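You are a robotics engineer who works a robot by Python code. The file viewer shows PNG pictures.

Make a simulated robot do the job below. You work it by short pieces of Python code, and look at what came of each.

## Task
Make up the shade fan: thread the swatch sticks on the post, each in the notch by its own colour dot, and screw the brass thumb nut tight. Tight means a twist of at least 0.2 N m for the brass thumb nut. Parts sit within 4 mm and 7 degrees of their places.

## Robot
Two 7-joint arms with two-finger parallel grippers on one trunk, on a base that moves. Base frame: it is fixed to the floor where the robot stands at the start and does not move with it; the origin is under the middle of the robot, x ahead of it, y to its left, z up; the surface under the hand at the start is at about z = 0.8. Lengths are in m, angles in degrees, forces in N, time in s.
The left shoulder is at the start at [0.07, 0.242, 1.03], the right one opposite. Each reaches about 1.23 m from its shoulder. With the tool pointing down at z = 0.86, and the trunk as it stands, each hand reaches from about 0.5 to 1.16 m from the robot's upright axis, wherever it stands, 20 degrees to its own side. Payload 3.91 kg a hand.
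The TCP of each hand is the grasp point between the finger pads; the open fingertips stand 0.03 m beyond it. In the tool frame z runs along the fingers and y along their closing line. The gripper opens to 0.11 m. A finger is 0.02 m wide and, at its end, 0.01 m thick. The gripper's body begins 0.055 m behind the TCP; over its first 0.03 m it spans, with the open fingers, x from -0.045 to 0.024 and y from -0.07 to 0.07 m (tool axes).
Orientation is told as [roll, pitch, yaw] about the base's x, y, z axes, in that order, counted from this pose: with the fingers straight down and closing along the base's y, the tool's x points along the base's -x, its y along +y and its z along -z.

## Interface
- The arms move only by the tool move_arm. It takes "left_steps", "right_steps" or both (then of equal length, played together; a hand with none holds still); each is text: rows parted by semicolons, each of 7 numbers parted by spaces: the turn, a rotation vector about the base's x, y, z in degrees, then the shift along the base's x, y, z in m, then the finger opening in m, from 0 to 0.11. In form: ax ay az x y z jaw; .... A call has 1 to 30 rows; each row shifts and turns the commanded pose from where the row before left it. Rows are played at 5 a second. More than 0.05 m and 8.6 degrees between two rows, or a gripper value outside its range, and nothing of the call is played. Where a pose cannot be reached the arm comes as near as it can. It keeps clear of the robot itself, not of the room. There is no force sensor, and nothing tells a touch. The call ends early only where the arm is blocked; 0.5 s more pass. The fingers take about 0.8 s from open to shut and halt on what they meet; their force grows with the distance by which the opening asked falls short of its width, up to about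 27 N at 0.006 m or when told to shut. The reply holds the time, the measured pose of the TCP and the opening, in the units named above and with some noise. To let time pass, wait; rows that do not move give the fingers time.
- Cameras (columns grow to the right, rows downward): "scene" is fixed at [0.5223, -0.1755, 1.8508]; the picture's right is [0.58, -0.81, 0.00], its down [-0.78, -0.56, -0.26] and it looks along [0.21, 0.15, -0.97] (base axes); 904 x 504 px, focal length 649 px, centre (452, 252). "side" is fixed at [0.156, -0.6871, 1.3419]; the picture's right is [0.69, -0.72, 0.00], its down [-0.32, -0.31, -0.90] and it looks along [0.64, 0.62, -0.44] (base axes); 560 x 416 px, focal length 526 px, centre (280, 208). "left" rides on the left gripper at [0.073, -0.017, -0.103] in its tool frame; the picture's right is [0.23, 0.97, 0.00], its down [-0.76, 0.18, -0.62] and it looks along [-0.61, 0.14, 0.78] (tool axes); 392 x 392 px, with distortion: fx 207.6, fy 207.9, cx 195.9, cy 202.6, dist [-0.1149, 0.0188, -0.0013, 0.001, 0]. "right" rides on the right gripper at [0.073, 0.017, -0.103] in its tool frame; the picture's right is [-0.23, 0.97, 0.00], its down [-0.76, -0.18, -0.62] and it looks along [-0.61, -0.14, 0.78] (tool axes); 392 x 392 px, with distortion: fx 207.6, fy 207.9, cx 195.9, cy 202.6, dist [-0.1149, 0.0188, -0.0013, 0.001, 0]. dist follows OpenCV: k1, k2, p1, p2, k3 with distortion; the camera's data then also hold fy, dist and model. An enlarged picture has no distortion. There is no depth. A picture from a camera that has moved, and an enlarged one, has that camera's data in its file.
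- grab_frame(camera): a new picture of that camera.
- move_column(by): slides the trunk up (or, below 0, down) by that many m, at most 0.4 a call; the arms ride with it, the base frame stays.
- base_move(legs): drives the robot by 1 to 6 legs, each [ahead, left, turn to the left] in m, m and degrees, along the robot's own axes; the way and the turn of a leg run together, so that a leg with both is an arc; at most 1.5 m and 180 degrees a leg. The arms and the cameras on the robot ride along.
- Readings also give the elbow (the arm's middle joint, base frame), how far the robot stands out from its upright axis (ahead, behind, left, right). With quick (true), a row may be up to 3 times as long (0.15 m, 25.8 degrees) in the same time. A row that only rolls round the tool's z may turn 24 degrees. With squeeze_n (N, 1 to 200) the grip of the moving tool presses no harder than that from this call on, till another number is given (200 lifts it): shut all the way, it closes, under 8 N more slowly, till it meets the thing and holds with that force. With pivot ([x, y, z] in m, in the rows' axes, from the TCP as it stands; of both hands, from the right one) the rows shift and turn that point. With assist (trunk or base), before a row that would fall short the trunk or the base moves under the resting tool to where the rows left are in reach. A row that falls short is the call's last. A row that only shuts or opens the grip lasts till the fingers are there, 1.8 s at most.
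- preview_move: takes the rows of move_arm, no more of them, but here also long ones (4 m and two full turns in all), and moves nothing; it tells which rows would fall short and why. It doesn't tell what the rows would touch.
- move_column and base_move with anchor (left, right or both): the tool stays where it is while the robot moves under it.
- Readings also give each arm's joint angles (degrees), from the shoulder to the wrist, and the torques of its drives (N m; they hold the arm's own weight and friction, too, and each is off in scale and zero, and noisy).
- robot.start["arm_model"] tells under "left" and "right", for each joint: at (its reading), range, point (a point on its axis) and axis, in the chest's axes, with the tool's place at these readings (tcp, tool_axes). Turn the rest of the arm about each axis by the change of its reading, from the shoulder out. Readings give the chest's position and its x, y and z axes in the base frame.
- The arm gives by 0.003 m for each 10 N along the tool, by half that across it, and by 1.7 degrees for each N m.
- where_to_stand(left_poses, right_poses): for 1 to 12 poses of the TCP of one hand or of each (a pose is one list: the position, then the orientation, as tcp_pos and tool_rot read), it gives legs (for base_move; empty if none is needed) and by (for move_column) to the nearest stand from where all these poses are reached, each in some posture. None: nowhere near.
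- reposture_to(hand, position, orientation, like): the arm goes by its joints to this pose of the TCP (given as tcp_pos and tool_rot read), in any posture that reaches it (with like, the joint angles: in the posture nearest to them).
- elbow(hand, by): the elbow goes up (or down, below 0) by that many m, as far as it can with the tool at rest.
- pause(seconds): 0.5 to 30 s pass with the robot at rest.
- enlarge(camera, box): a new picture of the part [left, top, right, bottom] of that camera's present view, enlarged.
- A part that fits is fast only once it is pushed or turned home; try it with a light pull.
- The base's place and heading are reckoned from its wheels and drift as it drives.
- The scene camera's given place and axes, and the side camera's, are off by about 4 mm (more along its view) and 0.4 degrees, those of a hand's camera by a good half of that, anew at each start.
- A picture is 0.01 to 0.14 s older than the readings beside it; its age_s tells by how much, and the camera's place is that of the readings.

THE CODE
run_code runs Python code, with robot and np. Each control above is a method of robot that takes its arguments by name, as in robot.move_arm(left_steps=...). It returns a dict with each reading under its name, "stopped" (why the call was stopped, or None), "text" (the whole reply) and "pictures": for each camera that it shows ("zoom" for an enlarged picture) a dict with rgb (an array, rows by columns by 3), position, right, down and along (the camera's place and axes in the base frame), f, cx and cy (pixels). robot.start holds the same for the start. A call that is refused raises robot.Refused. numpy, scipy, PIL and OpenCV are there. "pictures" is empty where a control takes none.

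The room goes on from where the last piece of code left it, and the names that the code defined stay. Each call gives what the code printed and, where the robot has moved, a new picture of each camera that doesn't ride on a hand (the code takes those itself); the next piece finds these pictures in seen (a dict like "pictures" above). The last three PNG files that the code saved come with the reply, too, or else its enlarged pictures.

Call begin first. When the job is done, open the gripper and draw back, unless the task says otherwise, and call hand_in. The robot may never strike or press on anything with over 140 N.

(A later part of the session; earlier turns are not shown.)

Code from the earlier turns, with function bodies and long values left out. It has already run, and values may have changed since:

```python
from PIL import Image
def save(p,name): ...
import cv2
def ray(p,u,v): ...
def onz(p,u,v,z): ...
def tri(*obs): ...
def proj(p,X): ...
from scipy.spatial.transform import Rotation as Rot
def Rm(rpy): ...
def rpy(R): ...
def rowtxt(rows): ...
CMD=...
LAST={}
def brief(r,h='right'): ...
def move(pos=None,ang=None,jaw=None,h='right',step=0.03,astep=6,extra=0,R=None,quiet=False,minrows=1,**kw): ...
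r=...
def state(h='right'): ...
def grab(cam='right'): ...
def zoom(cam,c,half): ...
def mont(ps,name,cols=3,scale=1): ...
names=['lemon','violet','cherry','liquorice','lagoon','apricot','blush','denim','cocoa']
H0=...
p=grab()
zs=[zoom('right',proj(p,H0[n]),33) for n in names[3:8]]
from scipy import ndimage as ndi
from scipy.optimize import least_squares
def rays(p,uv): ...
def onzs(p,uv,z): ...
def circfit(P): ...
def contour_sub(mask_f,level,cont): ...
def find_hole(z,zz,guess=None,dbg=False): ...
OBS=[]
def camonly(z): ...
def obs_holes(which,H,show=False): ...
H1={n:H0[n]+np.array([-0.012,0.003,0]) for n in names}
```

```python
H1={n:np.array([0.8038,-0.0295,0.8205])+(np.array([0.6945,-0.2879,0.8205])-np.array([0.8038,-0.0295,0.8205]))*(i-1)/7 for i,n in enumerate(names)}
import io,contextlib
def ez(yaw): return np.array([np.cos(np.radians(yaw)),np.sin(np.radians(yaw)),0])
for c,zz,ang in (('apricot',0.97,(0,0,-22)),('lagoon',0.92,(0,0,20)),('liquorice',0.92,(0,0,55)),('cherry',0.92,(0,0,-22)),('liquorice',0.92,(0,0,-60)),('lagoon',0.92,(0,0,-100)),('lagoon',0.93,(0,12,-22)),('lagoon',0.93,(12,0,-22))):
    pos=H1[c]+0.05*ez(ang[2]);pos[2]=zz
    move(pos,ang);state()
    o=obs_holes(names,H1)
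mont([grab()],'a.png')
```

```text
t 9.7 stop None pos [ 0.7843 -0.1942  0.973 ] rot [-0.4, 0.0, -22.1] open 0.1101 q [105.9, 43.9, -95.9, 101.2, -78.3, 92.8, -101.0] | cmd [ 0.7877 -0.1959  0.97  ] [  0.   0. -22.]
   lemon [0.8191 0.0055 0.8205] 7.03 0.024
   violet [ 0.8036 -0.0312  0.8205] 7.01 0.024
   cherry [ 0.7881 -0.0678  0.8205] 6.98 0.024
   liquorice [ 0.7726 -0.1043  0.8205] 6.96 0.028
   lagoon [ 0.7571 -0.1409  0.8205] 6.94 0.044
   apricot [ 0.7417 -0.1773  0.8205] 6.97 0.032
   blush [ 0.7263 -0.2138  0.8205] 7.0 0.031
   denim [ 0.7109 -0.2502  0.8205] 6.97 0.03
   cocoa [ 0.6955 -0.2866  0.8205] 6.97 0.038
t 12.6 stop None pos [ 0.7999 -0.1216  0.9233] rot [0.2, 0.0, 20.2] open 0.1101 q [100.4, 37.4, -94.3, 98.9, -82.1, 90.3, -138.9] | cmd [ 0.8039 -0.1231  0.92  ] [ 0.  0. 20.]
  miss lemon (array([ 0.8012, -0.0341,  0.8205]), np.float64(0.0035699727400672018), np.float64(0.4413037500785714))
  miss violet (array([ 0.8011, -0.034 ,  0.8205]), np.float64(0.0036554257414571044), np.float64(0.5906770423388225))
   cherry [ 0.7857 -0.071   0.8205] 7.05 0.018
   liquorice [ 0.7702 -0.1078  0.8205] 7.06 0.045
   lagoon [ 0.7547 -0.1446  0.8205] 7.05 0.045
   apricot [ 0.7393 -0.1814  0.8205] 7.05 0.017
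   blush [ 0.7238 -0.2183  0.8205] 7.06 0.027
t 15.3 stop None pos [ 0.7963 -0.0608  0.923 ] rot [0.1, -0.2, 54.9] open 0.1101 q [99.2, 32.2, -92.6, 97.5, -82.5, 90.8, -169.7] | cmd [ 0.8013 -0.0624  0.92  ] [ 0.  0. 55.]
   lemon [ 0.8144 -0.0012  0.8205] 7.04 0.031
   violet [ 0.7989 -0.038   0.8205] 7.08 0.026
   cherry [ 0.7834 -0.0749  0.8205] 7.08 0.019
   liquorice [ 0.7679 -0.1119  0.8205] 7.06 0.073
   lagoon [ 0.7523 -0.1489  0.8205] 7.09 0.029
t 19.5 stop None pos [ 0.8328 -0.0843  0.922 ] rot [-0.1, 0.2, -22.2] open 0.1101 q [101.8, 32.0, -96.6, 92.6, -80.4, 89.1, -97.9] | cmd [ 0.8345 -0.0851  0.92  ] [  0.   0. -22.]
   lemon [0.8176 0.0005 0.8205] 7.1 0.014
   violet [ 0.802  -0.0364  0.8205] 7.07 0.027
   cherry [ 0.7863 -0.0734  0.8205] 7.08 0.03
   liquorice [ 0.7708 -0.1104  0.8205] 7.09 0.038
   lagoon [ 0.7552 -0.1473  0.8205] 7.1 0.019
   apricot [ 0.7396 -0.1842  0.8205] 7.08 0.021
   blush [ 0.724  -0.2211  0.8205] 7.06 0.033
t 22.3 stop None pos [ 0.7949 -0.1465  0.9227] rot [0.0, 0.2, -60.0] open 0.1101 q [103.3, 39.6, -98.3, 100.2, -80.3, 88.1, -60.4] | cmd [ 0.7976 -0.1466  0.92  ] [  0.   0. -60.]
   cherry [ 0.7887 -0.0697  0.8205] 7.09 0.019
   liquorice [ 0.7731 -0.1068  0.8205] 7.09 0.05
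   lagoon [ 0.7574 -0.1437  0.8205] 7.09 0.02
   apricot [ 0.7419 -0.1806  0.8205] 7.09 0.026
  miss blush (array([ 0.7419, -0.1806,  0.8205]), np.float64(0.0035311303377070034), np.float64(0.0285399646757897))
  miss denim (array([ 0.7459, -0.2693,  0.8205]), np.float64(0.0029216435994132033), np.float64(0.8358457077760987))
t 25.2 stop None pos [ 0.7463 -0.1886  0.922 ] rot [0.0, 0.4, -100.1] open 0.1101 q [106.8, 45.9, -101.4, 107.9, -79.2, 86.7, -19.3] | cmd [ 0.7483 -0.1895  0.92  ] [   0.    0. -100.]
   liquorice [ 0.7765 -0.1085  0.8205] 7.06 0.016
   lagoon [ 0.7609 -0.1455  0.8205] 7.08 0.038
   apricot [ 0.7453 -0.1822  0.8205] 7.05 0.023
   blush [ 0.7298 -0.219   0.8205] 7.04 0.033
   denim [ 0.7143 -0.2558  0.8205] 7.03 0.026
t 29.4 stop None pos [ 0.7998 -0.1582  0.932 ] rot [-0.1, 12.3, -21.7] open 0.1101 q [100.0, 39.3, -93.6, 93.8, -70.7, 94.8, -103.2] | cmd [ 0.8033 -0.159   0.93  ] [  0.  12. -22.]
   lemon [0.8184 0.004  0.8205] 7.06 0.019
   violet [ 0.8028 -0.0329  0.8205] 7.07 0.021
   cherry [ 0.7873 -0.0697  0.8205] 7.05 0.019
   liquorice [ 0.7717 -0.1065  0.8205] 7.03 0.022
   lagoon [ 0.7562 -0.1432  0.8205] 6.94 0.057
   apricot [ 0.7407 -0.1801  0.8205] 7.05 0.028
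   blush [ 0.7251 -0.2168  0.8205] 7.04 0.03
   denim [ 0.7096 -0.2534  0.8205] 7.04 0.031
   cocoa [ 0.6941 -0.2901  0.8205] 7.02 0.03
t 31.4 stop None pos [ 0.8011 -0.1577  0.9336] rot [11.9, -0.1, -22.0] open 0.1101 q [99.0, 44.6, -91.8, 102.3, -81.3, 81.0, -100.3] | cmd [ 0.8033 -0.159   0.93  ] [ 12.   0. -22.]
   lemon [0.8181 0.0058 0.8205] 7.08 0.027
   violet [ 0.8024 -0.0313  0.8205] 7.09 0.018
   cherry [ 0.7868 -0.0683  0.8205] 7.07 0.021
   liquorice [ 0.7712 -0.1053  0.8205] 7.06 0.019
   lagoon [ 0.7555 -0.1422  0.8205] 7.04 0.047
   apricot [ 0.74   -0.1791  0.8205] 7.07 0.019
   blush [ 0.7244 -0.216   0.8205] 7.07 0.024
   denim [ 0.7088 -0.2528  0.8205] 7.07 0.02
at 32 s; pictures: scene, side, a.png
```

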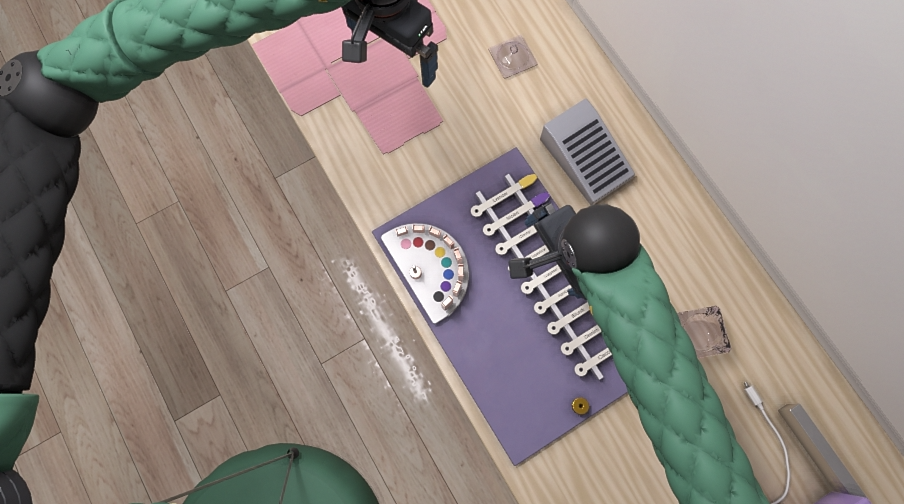

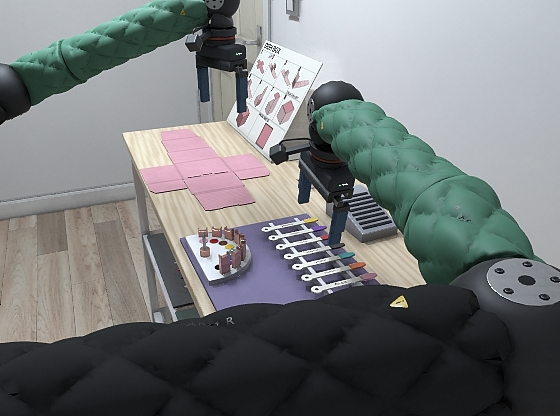

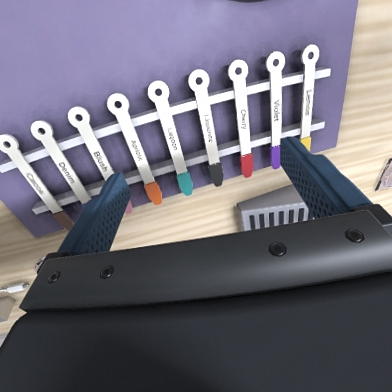

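```python
def corr(c,x):
    """correct camera dict by mount error x (rotvec in cam axes [rad], shift in cam axes)"""
    Rc=np.array([c['right'],c['down'],c['along']]).T
    U,_,Vt=np.linalg.svd(Rc);Rc=U@Vt
    d=dict(c);d['position']=np.array(c['position'])+Rc@x[3:6]
    Rn=Rc@Rot.from_rotvec(x[:3]).as_matrix()
    d['right'],d['down'],d['along']=Rn.T
    return d
keys=[];vi=[]
for o in OBS:
    k=tuple(o[2]); 
    if k not in keys: keys.append(k)
    vi.append(keys.index(k))
def res(x):
    out=[]
    P=x[6:33].reshape(9,3);V=x[33:].reshape(-1,6)
    for o,k in zip(OBS,vi):
        c=corr(o[4],x[:6]);c['position']=c['position']+V[k,:3]
        Rv=Rot.from_rotvec(V[k,3:]).as_matrix()
        for a in('right','down','along'): c[a]=Rv@c[a]
        out+=list((proj(c,P[names.index(o[0])])-o[1])/0.4)
    out+=list(V[:,:3].ravel()/0.0015)+list(V[:,3:].ravel()/0.003)+list(x[:3]/0.004)+list(x[3:6]/0.0025)+list((P[:,2]-P[:,2].mean())/0.0001)
    return np.array(out)
x0=np.r_[np.zeros(6),np.array([H1[n] for n in names]).ravel(),np.zeros(6*len(keys))]
f=least_squares(res,x0,x_scale=1e-3,loss='soft_l1')
print(np.degrees(f.x[:3]),f.x[3:6]*1000);print(f.x[6:33].reshape(9,3));V=f.x[33:].reshape(-1,6);print(np.c_[np.array(keys),V[:,:3]*1000,np.degrees(V[:,3:])]);print(np.sqrt(np.mean(f.fun[:2*len(OBS)]**2))*0.4)
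POST=np.array([0.668,0.012,0.865])
pos=POST+0.05*ez(-22);pos[2]=0.94
move((0.80,-0.159,0.95),(0,0,-22));r=move(pos,(0,0,-22),jaw=0.11);state();print(LAST['r']['text'])
p=grab();z=zoom('right',proj(p,POST+[0.02,-0.01,-0.04]),100);z2=zoom('right',proj(p,POST),33)
mont([p,z,z2],'a.png')
```

```text
[-0.1714 -0.0224 -0.0289] [-2.594   1.7341  2.8677]
[[ 0.8165 -0.0053  0.8291]
 [ 0.8017 -0.0405  0.8291]
 [ 0.7868 -0.0757  0.8291]
 [ 0.772  -0.1108  0.8291]
 [ 0.7571 -0.146   0.8291]
 [ 0.7423 -0.1811  0.8291]
 [ 0.7275 -0.2163  0.8291]
 [ 0.7126 -0.2514  0.8291]
 [ 0.6978 -0.2865  0.8291]]
[[ 0.7973 -0.1991  0.9134 -0.2591 -0.7623  0.279   0.0216 -0.0115  0.0316]
 [ 0.7843 -0.1943  0.9731 -0.2219 -0.1508  0.1431 -0.0489  0.028   0.0316]
 [ 0.7999 -0.1218  0.9236 -0.3162  0.102   0.4472  0.0226  0.003  -0.0515]
 [ 0.7963 -0.0607  0.9229  0.6822  0.2621 -0.2315  0.0699 -0.0509 -0.0537]
 [ 0.8328 -0.0844  0.922  -0.31    0.3378 -0.2959  0.0404  0.0052 -0.0083]
 [ 0.7952 -0.1461  0.9227  0.3586 -1.3716 -0.6205 -0.0285 -0.0212 -0.0054]
 [ 0.7463 -0.1886  0.9221 -0.4406  0.5063  0.1418  0.0303  0.0157  0.0112]
 [ 0.7999 -0.1571  0.9325 -0.3812  0.652   0.1866  0.0055  0.0289  0.0054]
 [ 0.8009 -0.1581  0.9332  1.1449  0.0748 -0.0791 -0.0509 -0.0208  0.035 ]]
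0.09484684899633154
t 33.2 stop None pos [ 0.7966 -0.1581  0.9535] rot [0.0, 0.1, -22.2] open 0.1101 q [102.6, 40.5, -94.3, 99.5, -80.2, 92.0, -99.2] | cmd [ 0.8   -0.159  0.95 ] [  0.   0. -22.]
t 34.9 stop None pos [ 0.7108 -0.0071  0.9424] rot [0.0, 0.2, -22.1] open 0.1101 q [102.8, 30.2, -93.8, 106.8, -79.2, 89.2, -81.8] | cmd [ 0.7144 -0.0067  0.94  ] [  0.   0. -22.]
t: 35.4
left_tcp_pos: [0.8738, 0.1827, 1.0634]
left_tool_rot: [0.1, 0.1, 0.0]
left_opening: 0.11
left_joint angles: [93.2, 33.6, -69.3, 83.5, -90.4, 112.3, -129.8]
left_joint torques: [52.06, 0.25, 16.08, -0.25, 0.16, 0.33, -0.24]
left_elbow: [0.5383, 0.5128, 1.0704]
right_tcp_pos: [0.7108, -0.0068, 0.9423]
right_tool_rot: [0.0, 0.3, -22.1]
right_opening: 0.1101
right_joint angles: [102.7, 30.2, -93.8, 106.8, -79.2, 89.2, -81.9]
right_joint torques: [45.76, 0.71, 22.32, -2.2, 0.1, 0.27, -0.06]
right_elbow: [0.5431, -0.4843, 1.1405]
trunk travel left (down, up): [-0.475, 0.465]
robot x, y, heading: [-0.004, -0.0034, -0.1]
stands out: [0.94, 0.27, 0.61, 0.559]
chest position: [0.0113, 0.0001, 1.0332]
chest axes: [[0.9999, 0.0001, -0.0111], [-0.0001, 1.0, -0.0008], [0.0111, 0.0008, 0.9999]]
at 35 s; pictures: scene, side, a.png
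```

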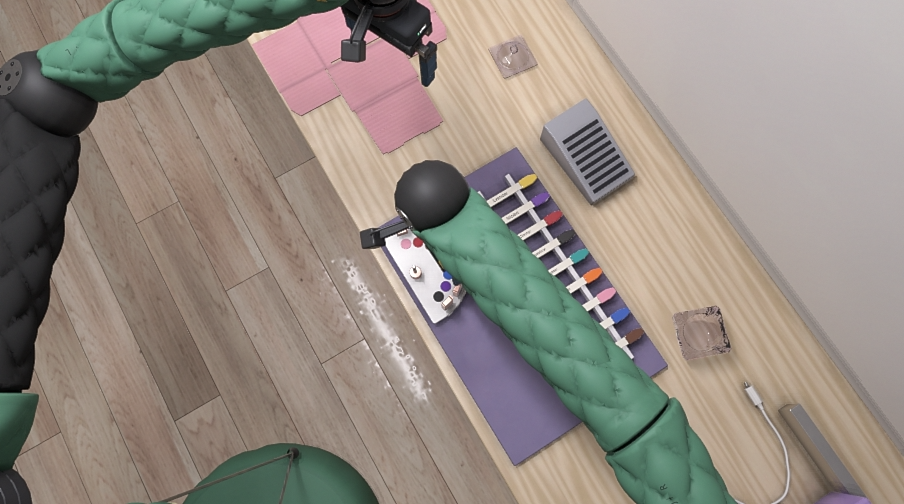

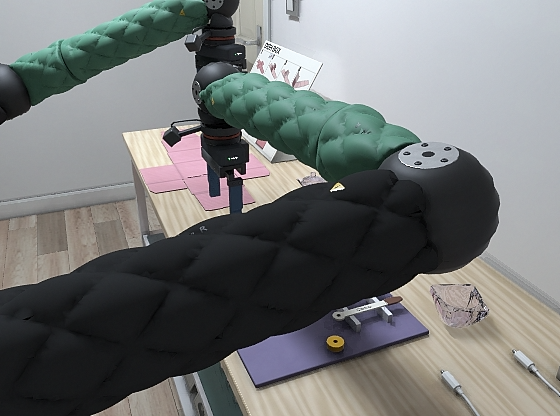

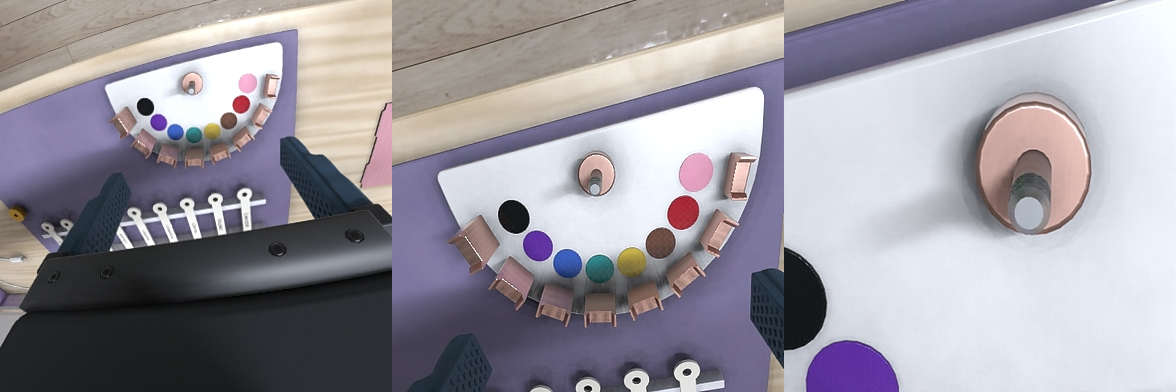

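```python
XM=f.x[:6].copy(); HW={n:f.x[6:33].reshape(9,3)[i].copy() for i,n in enumerate(names)}
def C(z): 
    d=corr(z,XM);d['raw']=camonly(z);return d
def projs(z,X):
    v=np.asarray(X)-z['position'];w=v@z['along']
    return np.c_[z['cx']+z['f']*(v@z['right'])/w,z['cy']+z['f']*(v@z['down'])/w]
def sample(z,X,im=None):
    uv=projs(z,X);im=np.asarray(z['rgb']).astype(np.float32) if im is None else im
    if im.ndim==2: return ndi.map_coordinates(im,[uv[:,1],uv[:,0]],order=1,mode='constant',cval=np.nan)
    return np.stack([ndi.map_coordinates(im[...,k],[uv[:,1],uv[:,0]],order=1,mode='constant',cval=np.nan) for k in range(3)],1)
def find_circle(z,C0,r0,dr,iters=3,n=60,fixr=None,angs=None):
    """edge of an evenly coloured level disc: first strong change going outward"""
    Cc=np.array(C0,float);im=np.asarray(z['rgb']).astype(np.float32)
    for it in range(iters):
        pts=[];rr=np.linspace(max(r0-dr,0.0003),r0+dr,81)
        ins=np.nanmedian(sample(z,Cc+np.array([[np.cos(a)*r0*0.4,np.sin(a)*r0*0.4,0] for a in np.linspace(0,6.28,16)]),im),0)
        for a in (np.linspace(0,2*np.pi,n,endpoint=False) if angs is None else angs):
            e=np.array([np.cos(a),np.sin(a),0])
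            pr=sample(z,Cc+rr[:,None]*e,im)
            if np.isnan(pr).any(): continue
            d=np.linalg.norm(pr-ins,axis=1);gr=np.gradient(ndi.gaussian_filter1d(d,1.2));j=np.argmax(gr)
            if j<2 or j>78 or gr[j]<1.0: continue
            lo=max(j-4,0);w=np.maximum(gr[lo:j+5]-0.3*gr[j],0)
            pts.append(Cc+(w*rr[lo:j+5]).sum()/w.sum()*e)
        if len(pts)<n*0.4: return None
        pts=np.array(pts);c,rad,rms=circfit(pts)
        e=np.abs(np.linalg.norm(pts[:,:2]-c,axis=1)-rad);good=e<max(0.0002,np.percentile(e,60))
        c,rad,rms=circfit(pts[good]);Cc=np.array([*c,Cc[2]]);dr=max(dr*0.6,0.0008);r0=rad if fixr is None else fixr
    return proj(z,Cc),Cc,rad,rms,(np.abs(np.linalg.norm(pts[:,:2]-c,axis=1)-rad)<0.00025).sum()/n
dots=['blush','cherry','cocoa','lemon','lagoon','denim','violet','liquorice']
zc=C(z)
px=[(695,172),(683,212),(661,243),(632,262),(600,268),(567,262),(537,246),(514,216)]
D0={}
for n,(u,v) in zip(dots,px):
    X=onz(zc,u-392,v,0.824);g=find_circle(zc,X,0.008,0.003);D0[n]=g[1];print(n,g[1:])
cc,rr_,rms=circfit(np.array([D0[n] for n in dots]));print(cc,rr_,rms,[np.degrees(np.arctan2(*(D0[n][:2]-cc)[::-1])) for n in dots])
z2c=C(z2)
for zz in (0.865,0.87,0.874,0.878): print(zz,find_circle(z2c,onz(z2c,1028-784,214,zz),0.0023,0.001))
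```

```text
blush (array([0.7039, 0.0567, 0.824 ]), np.float64(0.009211604293533933), np.float64(0.08980854235022942), np.float64(0.9))
cherry (array([0.7177, 0.042 , 0.824 ]), np.float64(0.009047400649530577), np.float64(0.10282766664045445), np.float64(0.9166666666666666))
cocoa (array([0.7251, 0.0231, 0.824 ]), np.float64(0.009078954385967558), np.float64(0.1016537578141795), np.float64(0.9166666666666666))
lemon (array([0.7246, 0.0028, 0.824 ]), np.float64(0.009142518933707678), np.float64(0.10338370074333415), np.float64(0.55))
lagoon (array([ 0.7168, -0.0158,  0.824 ]), np.float64(0.009137121024806322), np.float64(0.10254183883942884), np.float64(0.6666666666666666))
denim (array([ 0.7026, -0.0302,  0.824 ]), np.float64(0.009169767773477977), np.float64(0.09708522141815154), np.float64(0.7333333333333333))
violet (array([ 0.6839, -0.038 ,  0.824 ]), np.float64(0.009094325298809833), np.float64(0.09709663468298177), np.float64(0.9833333333333333))
liquorice (array([ 0.6637, -0.0384,  0.824 ]), np.float64(0.008971831836840744), np.float64(0.09110563342242595), np.float64(0.9166666666666666))
[0.6729 0.0137] 0.052935369119100725 0.04944601347361514 [np.float64(54.191993459096736), np.float64(32.23410840763053), np.float64(10.199529500900272), np.float64(-11.96155897202528), np.float64(-33.88083788246176), np.float64(-55.901930008315965), np.float64(-77.95580174179672), np.float64(-99.95632987899829)]
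0.865 (array([244.4716, 212.7576]), array([0.6741, 0.0128, 0.865 ]), np.float64(0.0020812061884306664), np.float64(0.015295720170224725), np.float64(1.0))
0.87 (array([244.4714, 212.7581]), array([0.6735, 0.0134, 0.87  ]), np.float64(0.0020235265062497876), np.float64(0.014885129045211894), np.float64(1.0))
0.874 (array([244.4718, 212.7585]), array([0.673 , 0.0139, 0.874 ]), np.float64(0.0019773496756995508), np.float64(0.014530851496700083), np.float64(1.0))
0.878 (array([244.4721, 212.7585]), array([0.6725, 0.0143, 0.878 ]), np.float64(0.0019311666530978239), np.float64(0.014153786696188216), np.float64(1.0))
at 35 s; pictures: none, as the robot has not moved
```

```python
POST=np.array([0.6729,0.0137,0.873])
POBS=[];PV=[]
def obs_plate(keep=True,post=True):
    tp,tR=state();p=C(grab());k=len(PV);rec=[];ims=[]
    for n in dots+(['post'] if post else []):
        X=POST if n=='post' else D0[n]
        u,v=proj(p,X)
        if not(15<u<377 and 15<v<205): continue
        z=C(zoom('right',(u,v),33))
        g=find_circle(z,X,0.002,0.0012) if n=='post' else find_circle(z,X,0.009,0.003)
        ok=g is not None and g[4]>0.5 and abs(g[2]-(0.002 if n=='post' else 0.009))<0.0004
        if n=='post': ims.append(z)
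        print('  ',n,ok,None if g is None else (g[1],round(g[2]*1000,2),round(g[3],3),round(g[4],2)))
        if ok: rec.append((n,g[0],k,z['raw'],g[2]/np.linalg.norm(g[1]-z['position'])))
    PV.append((tp,tR));POBS.extend(rec)
    return ims
ims=obs_plate()
for off,zz,ang in (((0.05,0),0.925,(0,0,20)),((0.05,0),0.925,(0,0,50)),((-0.02,0),0.93,(0,0,-22)),((0.05,0),0.925,(0,0,-60)),((0.05,0),0.925,(0,0,-100)),((0.03,-0.07),0.93,(0,0,-30)),((0.03,0.05),0.93,(0,0,-30))):
    pos=POST+off[0]*ez(ang[2])+off[1]*ez(ang[2]+90);pos[2]=zz
    move(pos+[0.003,0,-0.002],ang);ims+=obs_plate()
mont(ims,'a.png',cols=4)
```

```text
rray([ 0.6841, -0.0379,  0.824 ]), np.float64(9.06), np.float64(0.064), np.float64(1.0))
   liquorice True (array([ 0.6639, -0.0383,  0.824 ]), np.float64(9.0), np.float64(0.051), np.float64(1.0))
   post True (array([0.6731, 0.0138, 0.873 ]), np.float64(1.99), np.float64(0.018), np.float64(1.0))
t 38.5 stop None pos [0.7196 0.032  0.925 ] rot [-0.1, 0.2, 19.8] open 0.1101 q [99.9, 26.3, -92.0, 103.9, -81.3, 90.1, -122.3] | cmd [0.7229 0.0308 0.923 ] [ 0.  0. 20.]
   blush True (array([0.705 , 0.0572, 0.824 ]), np.float64(8.93), np.float64(0.06), np.float64(0.97))
   cherry True (array([0.7187, 0.0425, 0.824 ]), np.float64(9.05), np.float64(0.057), np.float64(0.98))
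   cocoa True (array([0.726 , 0.0236, 0.824 ]), np.float64(9.06), np.float64(0.056), np.float64(1.0))
   lemon True (array([0.7258, 0.0036, 0.824 ]), np.float64(8.88), np.float64(0.076), np.float64(0.92))
   lagoon True (array([ 0.7178, -0.0152,  0.824 ]), np.float64(9.08), np.float64(0.079), np.float64(0.98))
   denim True (array([ 0.7036, -0.0294,  0.824 ]), np.float64(9.02), np.float64(0.088), np.float64(0.98))
   violet True (array([ 0.6852, -0.0374,  0.824 ]), np.float64(9.05), np.float64(0.065), np.float64(1.0))
   liquorice True (array([ 0.665 , -0.0378,  0.824 ]), np.float64(8.98), np.float64(0.046), np.float64(1.0))
   post True (array([0.6741, 0.0143, 0.873 ]), np.float64(1.99), np.float64(0.015), np.float64(1.0))
t 40.5 stop None pos [0.7053 0.0524 0.9254] rot [-0.1, 0.2, 50.0] open 0.1101 q [99.1, 24.5, -90.7, 104.6, -81.8, 90.9, -149.7] | cmd [0.708 0.052 0.923] [ 0.  0. 50.]
   blush True (array([0.7044, 0.0556, 0.824 ]), np.float64(8.94), np.float64(0.069), np.float64(0.95))
   cherry True (array([0.718 , 0.0408, 0.824 ]), np.float64(9.04), np.float64(0.058), np.float64(0.98))
   cocoa True (array([0.7252, 0.0219, 0.824 ]), np.float64(9.04), np.float64(0.059), np.float64(1.0))
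   lemon True (array([0.725 , 0.0019, 0.824 ]), np.float64(8.81), np.float64(0.065), np.float64(0.88))
   lagoon True (array([ 0.7173, -0.0166,  0.824 ]), np.float64(8.82), np.float64(0.085), np.float64(0.78))
   denim True (array([ 0.7029, -0.0308,  0.824 ]), np.float64(8.94), np.float64(0.096), np.float64(0.8))
   violet True (array([ 0.6845, -0.039 ,  0.824 ]), np.float64(9.01), np.float64(0.058), np.float64(0.92))
   liquorice True (array([ 0.6643, -0.0394,  0.824 ]), np.float64(8.96), np.float64(0.034), np.float64(1.0))
   post True (array([0.6734, 0.0127, 0.873 ]), np.float64(1.98), np.float64(0.018), np.float64(0.9))
t 43.8 stop None pos [0.6548 0.022  0.9316] rot [-0.2, -0.2, -22.1] open 0.1101 q [103.2, 28.8, -94.0, 112.9, -79.1, 87.9, -74.3] | cmd [0.6574 0.0212 0.928 ] [  0.   0. -22.]
   blush True (array([0.706 , 0.0569, 0.824 ]), np.float64(9.02), np.float64(0.068), np.float64(0.92))
   cherry True (array([0.7197, 0.0421, 0.824 ]), np.float64(9.18), np.float64(0.093), np.float64(1.0))
   cocoa True (array([0.727 , 0.0232, 0.824 ]), np.float64(9.19), np.float64(0.096), np.float64(0.98))
   lemon True (array([0.7269, 0.0028, 0.824 ]), np.float64(9.03), np.float64(0.067), np.float64(0.98))
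   lagoon True (array([ 0.7187, -0.0157,  0.824 ]), np.float64(9.23), np.float64(0.11), np.float64(0.98))
   denim True (array([ 0.7044, -0.0301,  0.824 ]), np.float64(9.19), np.float64(0.098), np.float64(0.98))
   violet True (array([ 0.6858, -0.038 ,  0.824 ]), np.float64(9.2), np.float64(0.097), np.float64(0.95))
   liquorice True (array([ 0.6657, -0.0385,  0.824 ]), np.float64(9.14), np.float64(0.083), np.float64(1.0))
   post False (array([0.674 , 0.0141, 0.873 ]), np.float64(3.15), np.float64(0.09), np.float64(0.82))
t 46.1 stop None pos [ 0.6976 -0.0298  0.9248] rot [-0.1, 0.0, -59.9] open 0.1101 q [104.7, 32.9, -97.3, 110.0, -78.6, 86.5, -44.1] | cmd [ 0.7009 -0.0296  0.923 ] [  0.   0. -60.]
   blush True (array([0.7049, 0.0564, 0.824 ]), np.float64(8.93), np.float64(0.079), np.float64(0.92))
   cherry True (array([0.7187, 0.0415, 0.824 ]), np.float64(9.02), np.float64(0.043), np.float64(0.98))
   cocoa True (array([0.7261, 0.0226, 0.824 ]), np.float64(9.03), np.float64(0.042), np.float64(1.0))
   lemon True (array([0.7259, 0.0023, 0.824 ]), np.float64(8.99), np.float64(0.067), np.float64(0.95))
   lagoon True (array([ 0.7179, -0.0162,  0.824 ]), np.float64(9.08), np.float64(0.064), np.float64(1.0))
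   denim True (array([ 0.7037, -0.0306,  0.824 ]), np.float64(9.08), np.float64(0.064), np.float64(1.0))
   violet True (array([ 0.6851, -0.0385,  0.824 ]), np.float64(9.07), np.float64(0.064), np.float64(1.0))
   liquorice True (array([ 0.6649, -0.039 ,  0.824 ]), np.float64(9.03), np.float64(0.065), np.float64(1.0))
   post True (array([0.6739, 0.0127, 0.873 ]), np.float64(2.33), np.float64(0.088), np.float64(0.63))
t 48.4 stop None pos [ 0.6648 -0.0356  0.9261] rot [0.0, 0.1, -100.1] open 0.1101 q [107.2, 34.2, -99.4, 114.6, -77.5, 84.4, -1.3] | cmd [ 0.6672 -0.0355  0.923 ] [   0.    0. -100.]
   cherry True (array([0.7179, 0.0422, 0.824 ]), np.float64(8.97), np.float64(0.033), np.float64(0.98))
   cocoa True (array([0.7252, 0.0234, 0.824 ]), np.float64(8.97), np.float64(0.033), np.float64(1.0))
   lemon True (array([0.725 , 0.0033, 0.824 ]), np.float64(8.94), np.float64(0.08), np.float64(0.92))
   lagoon True (array([ 0.717 , -0.0153,  0.824 ]), np.float64(9.02), np.float64(0.05), np.float64(1.0))
   denim True (array([ 0.7029, -0.0296,  0.824 ]), np.float64(9.02), np.float64(0.058), np.float64(1.0))
   violet True (array([ 0.6844, -0.0375,  0.824 ]), np.float64(9.04), np.float64(0.059), np.float64(1.0))
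   liquorice True (array([ 0.6642, -0.0378,  0.824 ]), np.float64(8.98), np.float64(0.054), np.float64(1.0))
   post True (array([0.6731, 0.014 , 0.873 ]), np.float64(1.98), np.float64(0.016), np.float64(1.0))
t 52.4 stop None pos [ 0.6646 -0.0613  0.9282] rot [-0.1, -0.1, -29.9] open 0.1101 q [104.3, 37.4, -95.5, 115.6, -79.0, 87.9, -72.6] | cmd [ 0.6669 -0.0619  0.928 ] [  0.   0. -30.]
   blush True (array([0.7035, 0.0569, 0.824 ]), np.float64(8.94), np.float64(0.077), np.float64(0.97))
   cherry True (array([0.717, 0.042, 0.824]), np.float64(9.1), np.float64(0.1), np.float64(0.98))
   cocoa True (array([0.7242, 0.0232, 0.824 ]), np.float64(9.1), np.float64(0.089), np.float64(1.0))
   lemon True (array([0.7242, 0.0033, 0.824 ]), np.float64(8.89), np.float64(0.06), np.float64(0.8))
   lagoon True (array([ 0.716 , -0.0155,  0.824 ]), np.float64(9.11), np.float64(0.081), np.float64(0.87))
   denim True (array([ 0.7019, -0.0298,  0.824 ]), np.float64(9.08), np.float64(0.055), np.float64(0.78))
   violet True (array([ 0.6834, -0.0377,  0.824 ]), np.float64(9.05), np.float64(0.056), np.float64(0.87))
   liquorice True (array([ 0.6634, -0.038 ,  0.824 ]), np.float64(8.96), np.float64(0.039), np.float64(1.0))
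   post True (array([0.6725, 0.0139, 0.873 ]), np.float64(1.98), np.float64(0.017), np.float64(1.0))
t 54.5 stop None pos [0.7226 0.0422 0.9282] rot [-0.1, -0.1, -29.9] open 0.1101 q [102.8, 24.9, -95.0, 102.7, -79.2, 87.7, -73.0] | cmd [0.7269 0.042  0.928 ] [  0.   0. -30.]
   blush True (array([0.7047, 0.0565, 0.824 ]), np.float64(8.9), np.float64(0.094), np.float64(0.83))
   cherry True (array([0.7186, 0.042 , 0.824 ]), np.float64(9.05), np.float64(0.056), np.float64(1.0))
   cocoa True (array([0.7258, 0.0232, 0.824 ]), np.float64(9.06), np.float64(0.068), np.float64(1.0))
   lemon True (array([0.7257, 0.0027, 0.824 ]), np.float64(9.0), np.float64(0.076), np.float64(0.88))
   lagoon True (array([ 0.7177, -0.0156,  0.824 ]), np.float64(9.13), np.float64(0.09), np.float64(0.82))
   denim True (array([ 0.7036, -0.0299,  0.824 ]), np.float64(9.16), np.float64(0.097), np.float64(0.83))
   violet True (array([ 0.6849, -0.0378,  0.824 ]), np.float64(9.16), np.float64(0.102), np.float64(1.0))
   liquorice True (array([ 0.6647, -0.0382,  0.824 ]), np.float64(9.06), np.float64(0.098), np.float64(1.0))
   post True (array([0.6738, 0.0134, 0.873 ]), np.float64(2.1), np.float64(0.081), np.float64(0.7))
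at 55 s; pictures: scene, side, a.png
```

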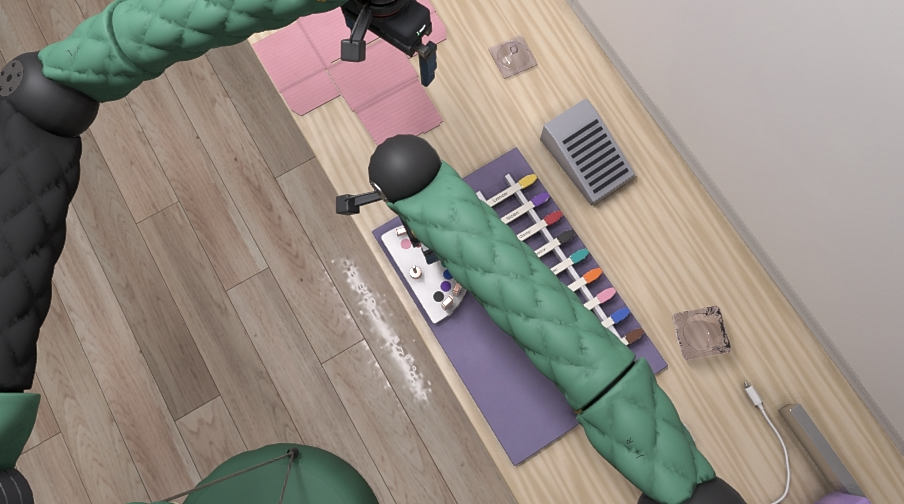

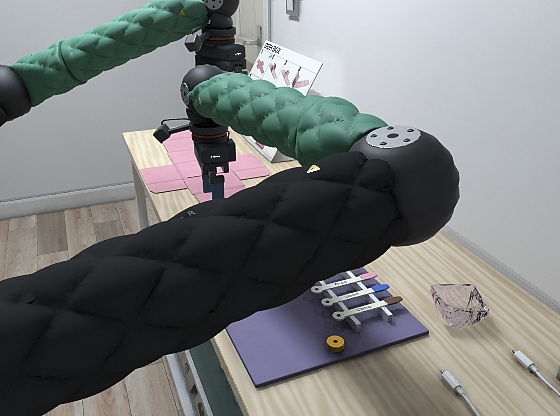

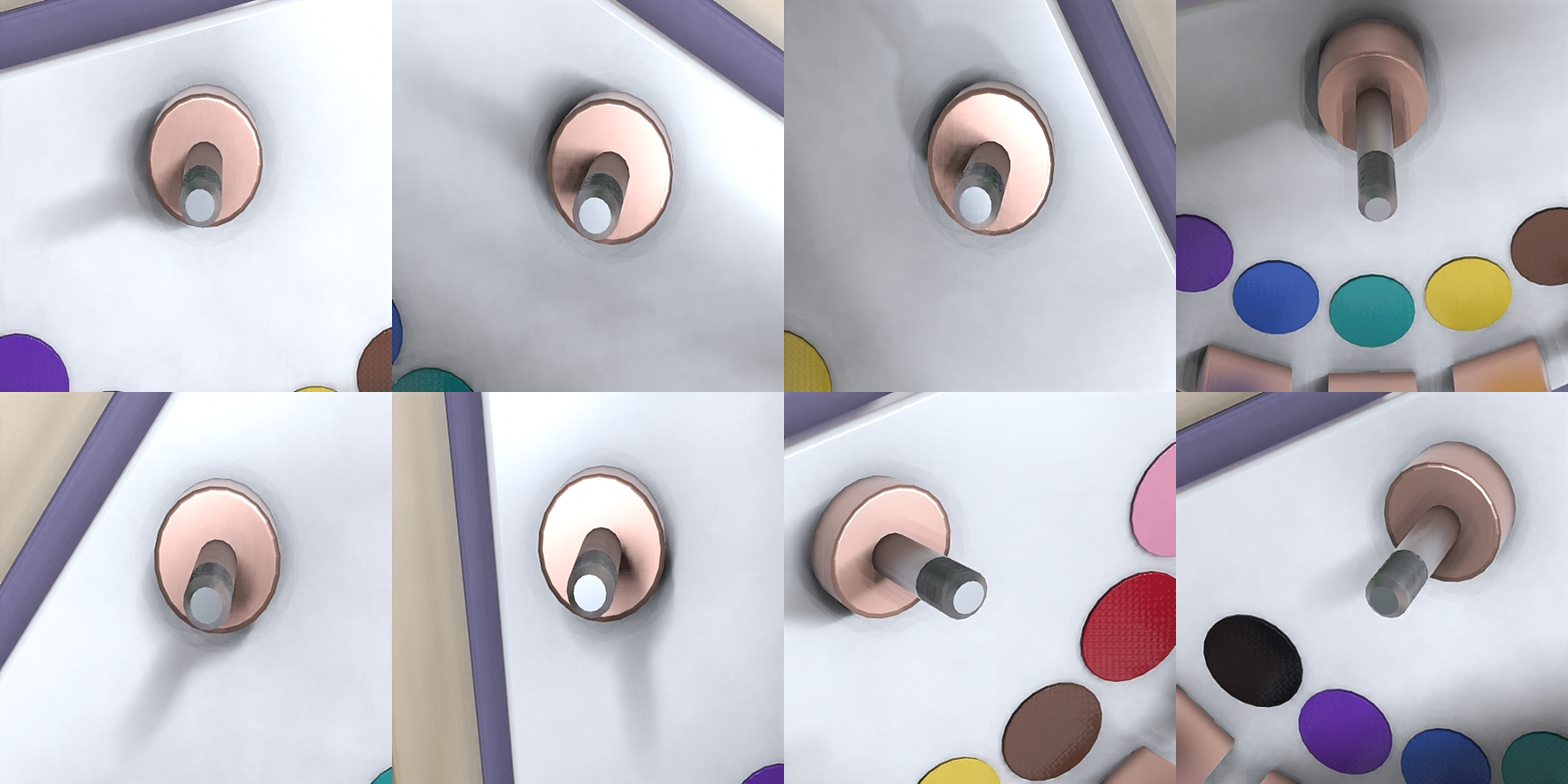

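```python
def plate_pts(q):
    d={n:np.array([q[0]+q[3]*np.cos(q[4]-np.radians(22)*i),q[1]+q[3]*np.sin(q[4]-np.radians(22)*i),q[2]]) for i,n in enumerate(dots)}
    d['post']=np.array([q[0],q[1],q[5]]);return d
def vcorr(c,V):
    c=dict(c);c['position']=c['position']+V[:3];Rv=Rot.from_rotvec(V[3:]).as_matrix()
    for a in('right','down','along'): c[a]=Rv@c[a]
    return c
PO=[o for k,o in enumerate(POBS) if not(o[0]=='post' and o[2] in(4,7))]
def res2(x):
    out=[];P=x[6:33].reshape(9,3);pp=plate_pts(x[33:39]);V=x[39:].reshape(-1,6)
    for o,k in zip(OBS,vi): out+=list((proj(vcorr(corr(o[4],x[:6]),V[k]),P[names.index(o[0])])-o[1])/0.2)
    for o in PO: out+=list((proj(vcorr(corr(o[3],x[:6]),V[len(keys)+o[2]]),pp[o[0]])-o[1])/0.6)
    out+=list(V[:,:3].ravel()/0.0007)+list(V[:,3:].ravel()/0.0015)+list(x[:3]/0.004)+list(x[3:6]/0.0025)+list((P[:,2]-P[:,2].mean())/0.0001)
    return np.array(out)
x0=np.r_[f.x[:33],[0.6735,0.0137,0.824,0.053,np.radians(54),0.873],f.x[33:],np.zeros(6*len(PV))]
f2=least_squares(res2,x0,x_scale=1e-3,loss='soft_l1',max_nfev=15)
print(np.degrees(f2.x[:3]),f2.x[3:6]*1000);print(f2.x[6:33].reshape(9,3));print(f2.x[33:39],np.degrees(f2.x[37]));V=f2.x[39:].reshape(-1,6);print(np.c_[V[:,:3]*1000,np.degrees(V[:,3:])])
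n1=2*len(OBS);print(np.sqrt(np.mean(f2.fun[:n1]**2))*0.2,np.sqrt(np.mean(f2.fun[n1:n1+2*len(PO)]**2))*0.6)
XM=f2.x[:6].copy();HW={n:f2.x[6:33].reshape(9,3)[i].copy() for i,n in enumerate(names)};PQ=f2.x[33:39].copy();PP=plate_pts(PQ);POST=PP['post'];D0={n:PP[n] for n in dots}
move((0.70,0.0,0.94),(0,0,-22))
FG=[]
for j in (0.11,0.06,0.025,0.0):
    move(jaw=j,extra=3,quiet=True);tp,tR=state();op=LAST['r']['right_opening'];p=C(grab())
    zz_=[]
    for s in(-1,1):
        X=tp+tR@np.array([0.0,s*(op/2+0.003),0.025]);zz_.append(C(zoom('right',proj(p,X),33)))
    FG.append((op,tp,tR,zz_));print(op)
mont([g[3][0] for g in FG]+[g[3][1] for g in FG],'a.png',cols=4)
```

```text
[-0.2488 -0.0997 -0.0265] [-2.4606  0.793   3.966 ]
[[ 0.8165 -0.0059  0.8282]
 [ 0.8017 -0.0409  0.8282]
 [ 0.7869 -0.076   0.8282]
 [ 0.7721 -0.111   0.8282]
 [ 0.7572 -0.1461  0.8282]
 [ 0.7424 -0.1811  0.8282]
 [ 0.7276 -0.2162  0.8282]
 [ 0.7127 -0.2513  0.8282]
 [ 0.6979 -0.2863  0.8282]]
[0.6736 0.0136 0.8231 0.0528 0.9444 0.8722] 54.1094739334614
[[-0.2724 -0.7013  0.4203  0.0417 -0.0157  0.0329]
 [-0.2135  0.037   0.1398 -0.0403  0.0302  0.0289]
 [-0.3277  0.1261  0.489  -0.0019  0.0153 -0.0522]
 [ 0.7196  0.1877 -0.2783  0.0136 -0.0268 -0.0521]
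 [-0.3102  0.0963 -0.4338  0.0501  0.0013 -0.0114]
 [ 0.4606 -1.4804 -0.696  -0.0143 -0.0268 -0.0059]
 [-0.2573  0.4744  0.1635  0.0406  0.0057  0.0182]
 [-0.1886  0.5993  0.1489  0.019   0.0141 -0.0076]
 [ 1.0858 -0.1575 -0.0835 -0.0354 -0.022   0.0441]
 [ 0.3823 -0.0469 -0.3852 -0.0219 -0.0351  0.0209]
 [-0.5577 -0.5827  0.0897 -0.0048  0.0045 -0.0207]
 [ 0.028   0.8764  0.3129  0.0042 -0.0012 -0.0129]
 [-0.6863 -0.1548 -0.8065 -0.0162  0.034   0.0156]
 [-0.2283  0.4341 -0.4265  0.0208  0.014  -0.0334]
 [ 0.5537 -0.2401  0.4705 -0.0205  0.0058 -0.0047]
 [ 0.8657 -0.043   0.4702 -0.0041 -0.0601  0.0158]
 [-0.2073 -0.0004  0.0741 -0.0123  0.0189  0.0022]]
0.09400551736261231 0.3690619497660173
t 55.9 stop None pos [0.6989 0.0003 0.9424] rot [0.0, -0.1, -22.2] open 0.1101 q [103.4, 30.0, -93.7, 108.1, -78.8, 89.1, -80.1] | cmd [0.7  0.   0.94] [  0.   0. -22.]
0.1101
0.0601
0.025
0.0002
at 63 s; pictures: scene, side, a.png
```

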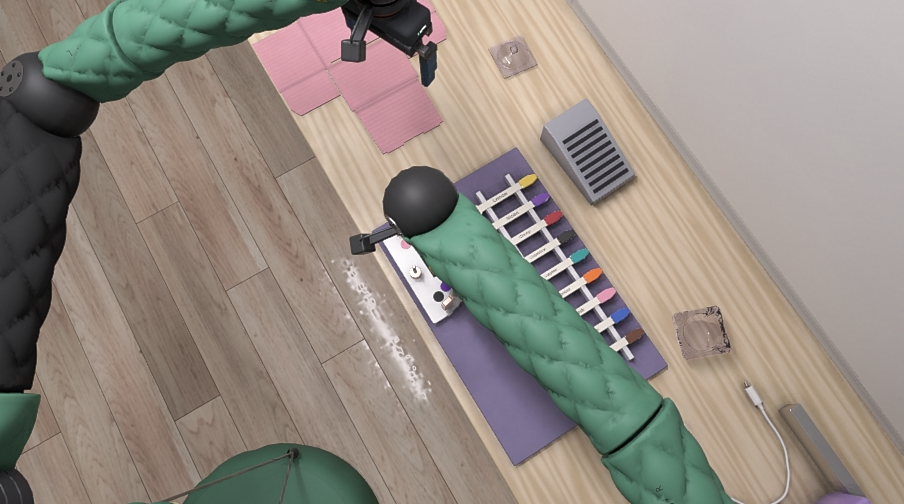

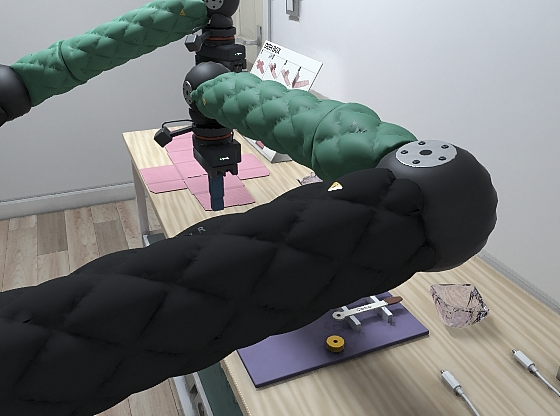

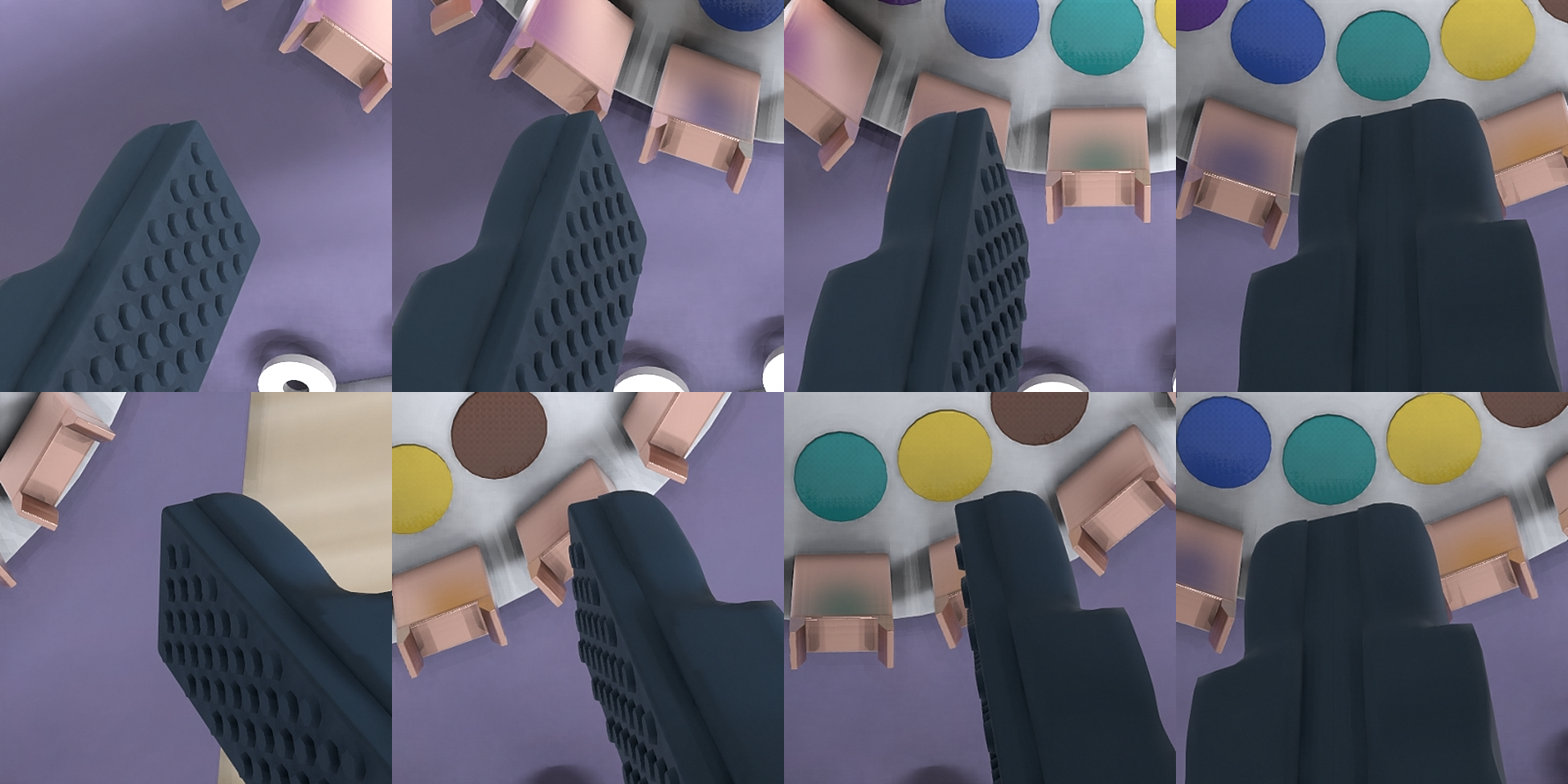

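```python
def intool(z,tp,tR,shift=(0,0,0)):
    d=dict(z);d['position']=tR.T@(z['position']-tp)+np.array(shift)
    for a in('right','down','along'): d[a]=tR.T@z[a]
    return d
for g in FG: 
    d=intool(g[3][0],g[1],g[2]);print(d['position'],d['right'],d['down'],d['along'])
def ft(side,pix):
    s=(-1,1)[side]
    return tri(*[(intool(FG[k][3][side],FG[k][1],FG[k][2],(0,-s*FG[k][0]/2,0)),*uv) for k,uv in enumerate(pix)])
print(ft(0,[(195,121),(204,111),(203,108)]));print(ft(0,[(260,239),(255,241),(244,243)]));print(ft(1,[(162,116),(177,113),(171,112)]))
# notch views
move(jaw=0.11,extra=2,quiet=True)
NV=[]
def notch_views():
    tp,tR=state();p=C(grab());o=[]
    for i in (0,4,7):
        a=np.degrees(PQ[4])-22*i;X=np.array([*POST[:2],0.838+0.003*i])+0.075*ez(a)
        o.append(C(zoom('right',proj(p,X),33)))
    NV.append(o);return o
move((0.735,-0.03,0.925),(0,0,-22));a=notch_views()
move((0.665,0.0,0.925),(0,0,-22));b=notch_views()
mont(a+b,'a.png',cols=3,scale=1.3)
```

```text
[ 0.0707  0.0142 -0.0999] [-0.2267  0.974   0.0008] [-0.7588 -0.1761 -0.627 ] [-0.6106 -0.1428  0.779 ]
[ 0.0707  0.0154 -0.1014] [-0.228   0.9737  0.0016] [-0.7612 -0.1772 -0.6238] [-0.6071 -0.1435  0.7816]
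[ 0.0708  0.0154 -0.1012] [-0.228   0.9736  0.0025] [-0.7605 -0.1765 -0.6249] [-0.608  -0.1444  0.7807]
[ 0.0702  0.0146 -0.1012] [-0.2277  0.9737 -0.0001] [-0.7596 -0.1777 -0.6257] [-0.6093 -0.1423  0.7801]
(array([0.0113, 0.0015, 0.0246]), [0.11, 0.25, 0.14])
(array([-0.0083,  0.0009,  0.026 ]), [0.2, 0.24, 0.09])
(array([0.0079, 0.0025, 0.0323]), [0.22, 0.52, 0.31])
t 65.3 stop None pos [ 0.7347 -0.0303  0.9269] rot [-0.2, 0.2, -21.8] open 0.1097 q [102.3, 31.8, -94.8, 105.1, -80.0, 88.9, -85.5] | cmd [ 0.735 -0.03   0.925] [  0.   0. -22.]
t 66.9 stop None pos [0.6648 0.0008 0.9288] rot [-0.1, 0.0, -21.8] open 0.1097 q [103.1, 30.8, -94.2, 112.8, -79.3, 88.0, -76.8] | cmd [0.665 0.    0.925] [  0.   0. -22.]
at 67 s; pictures: scene, side, a.png
```

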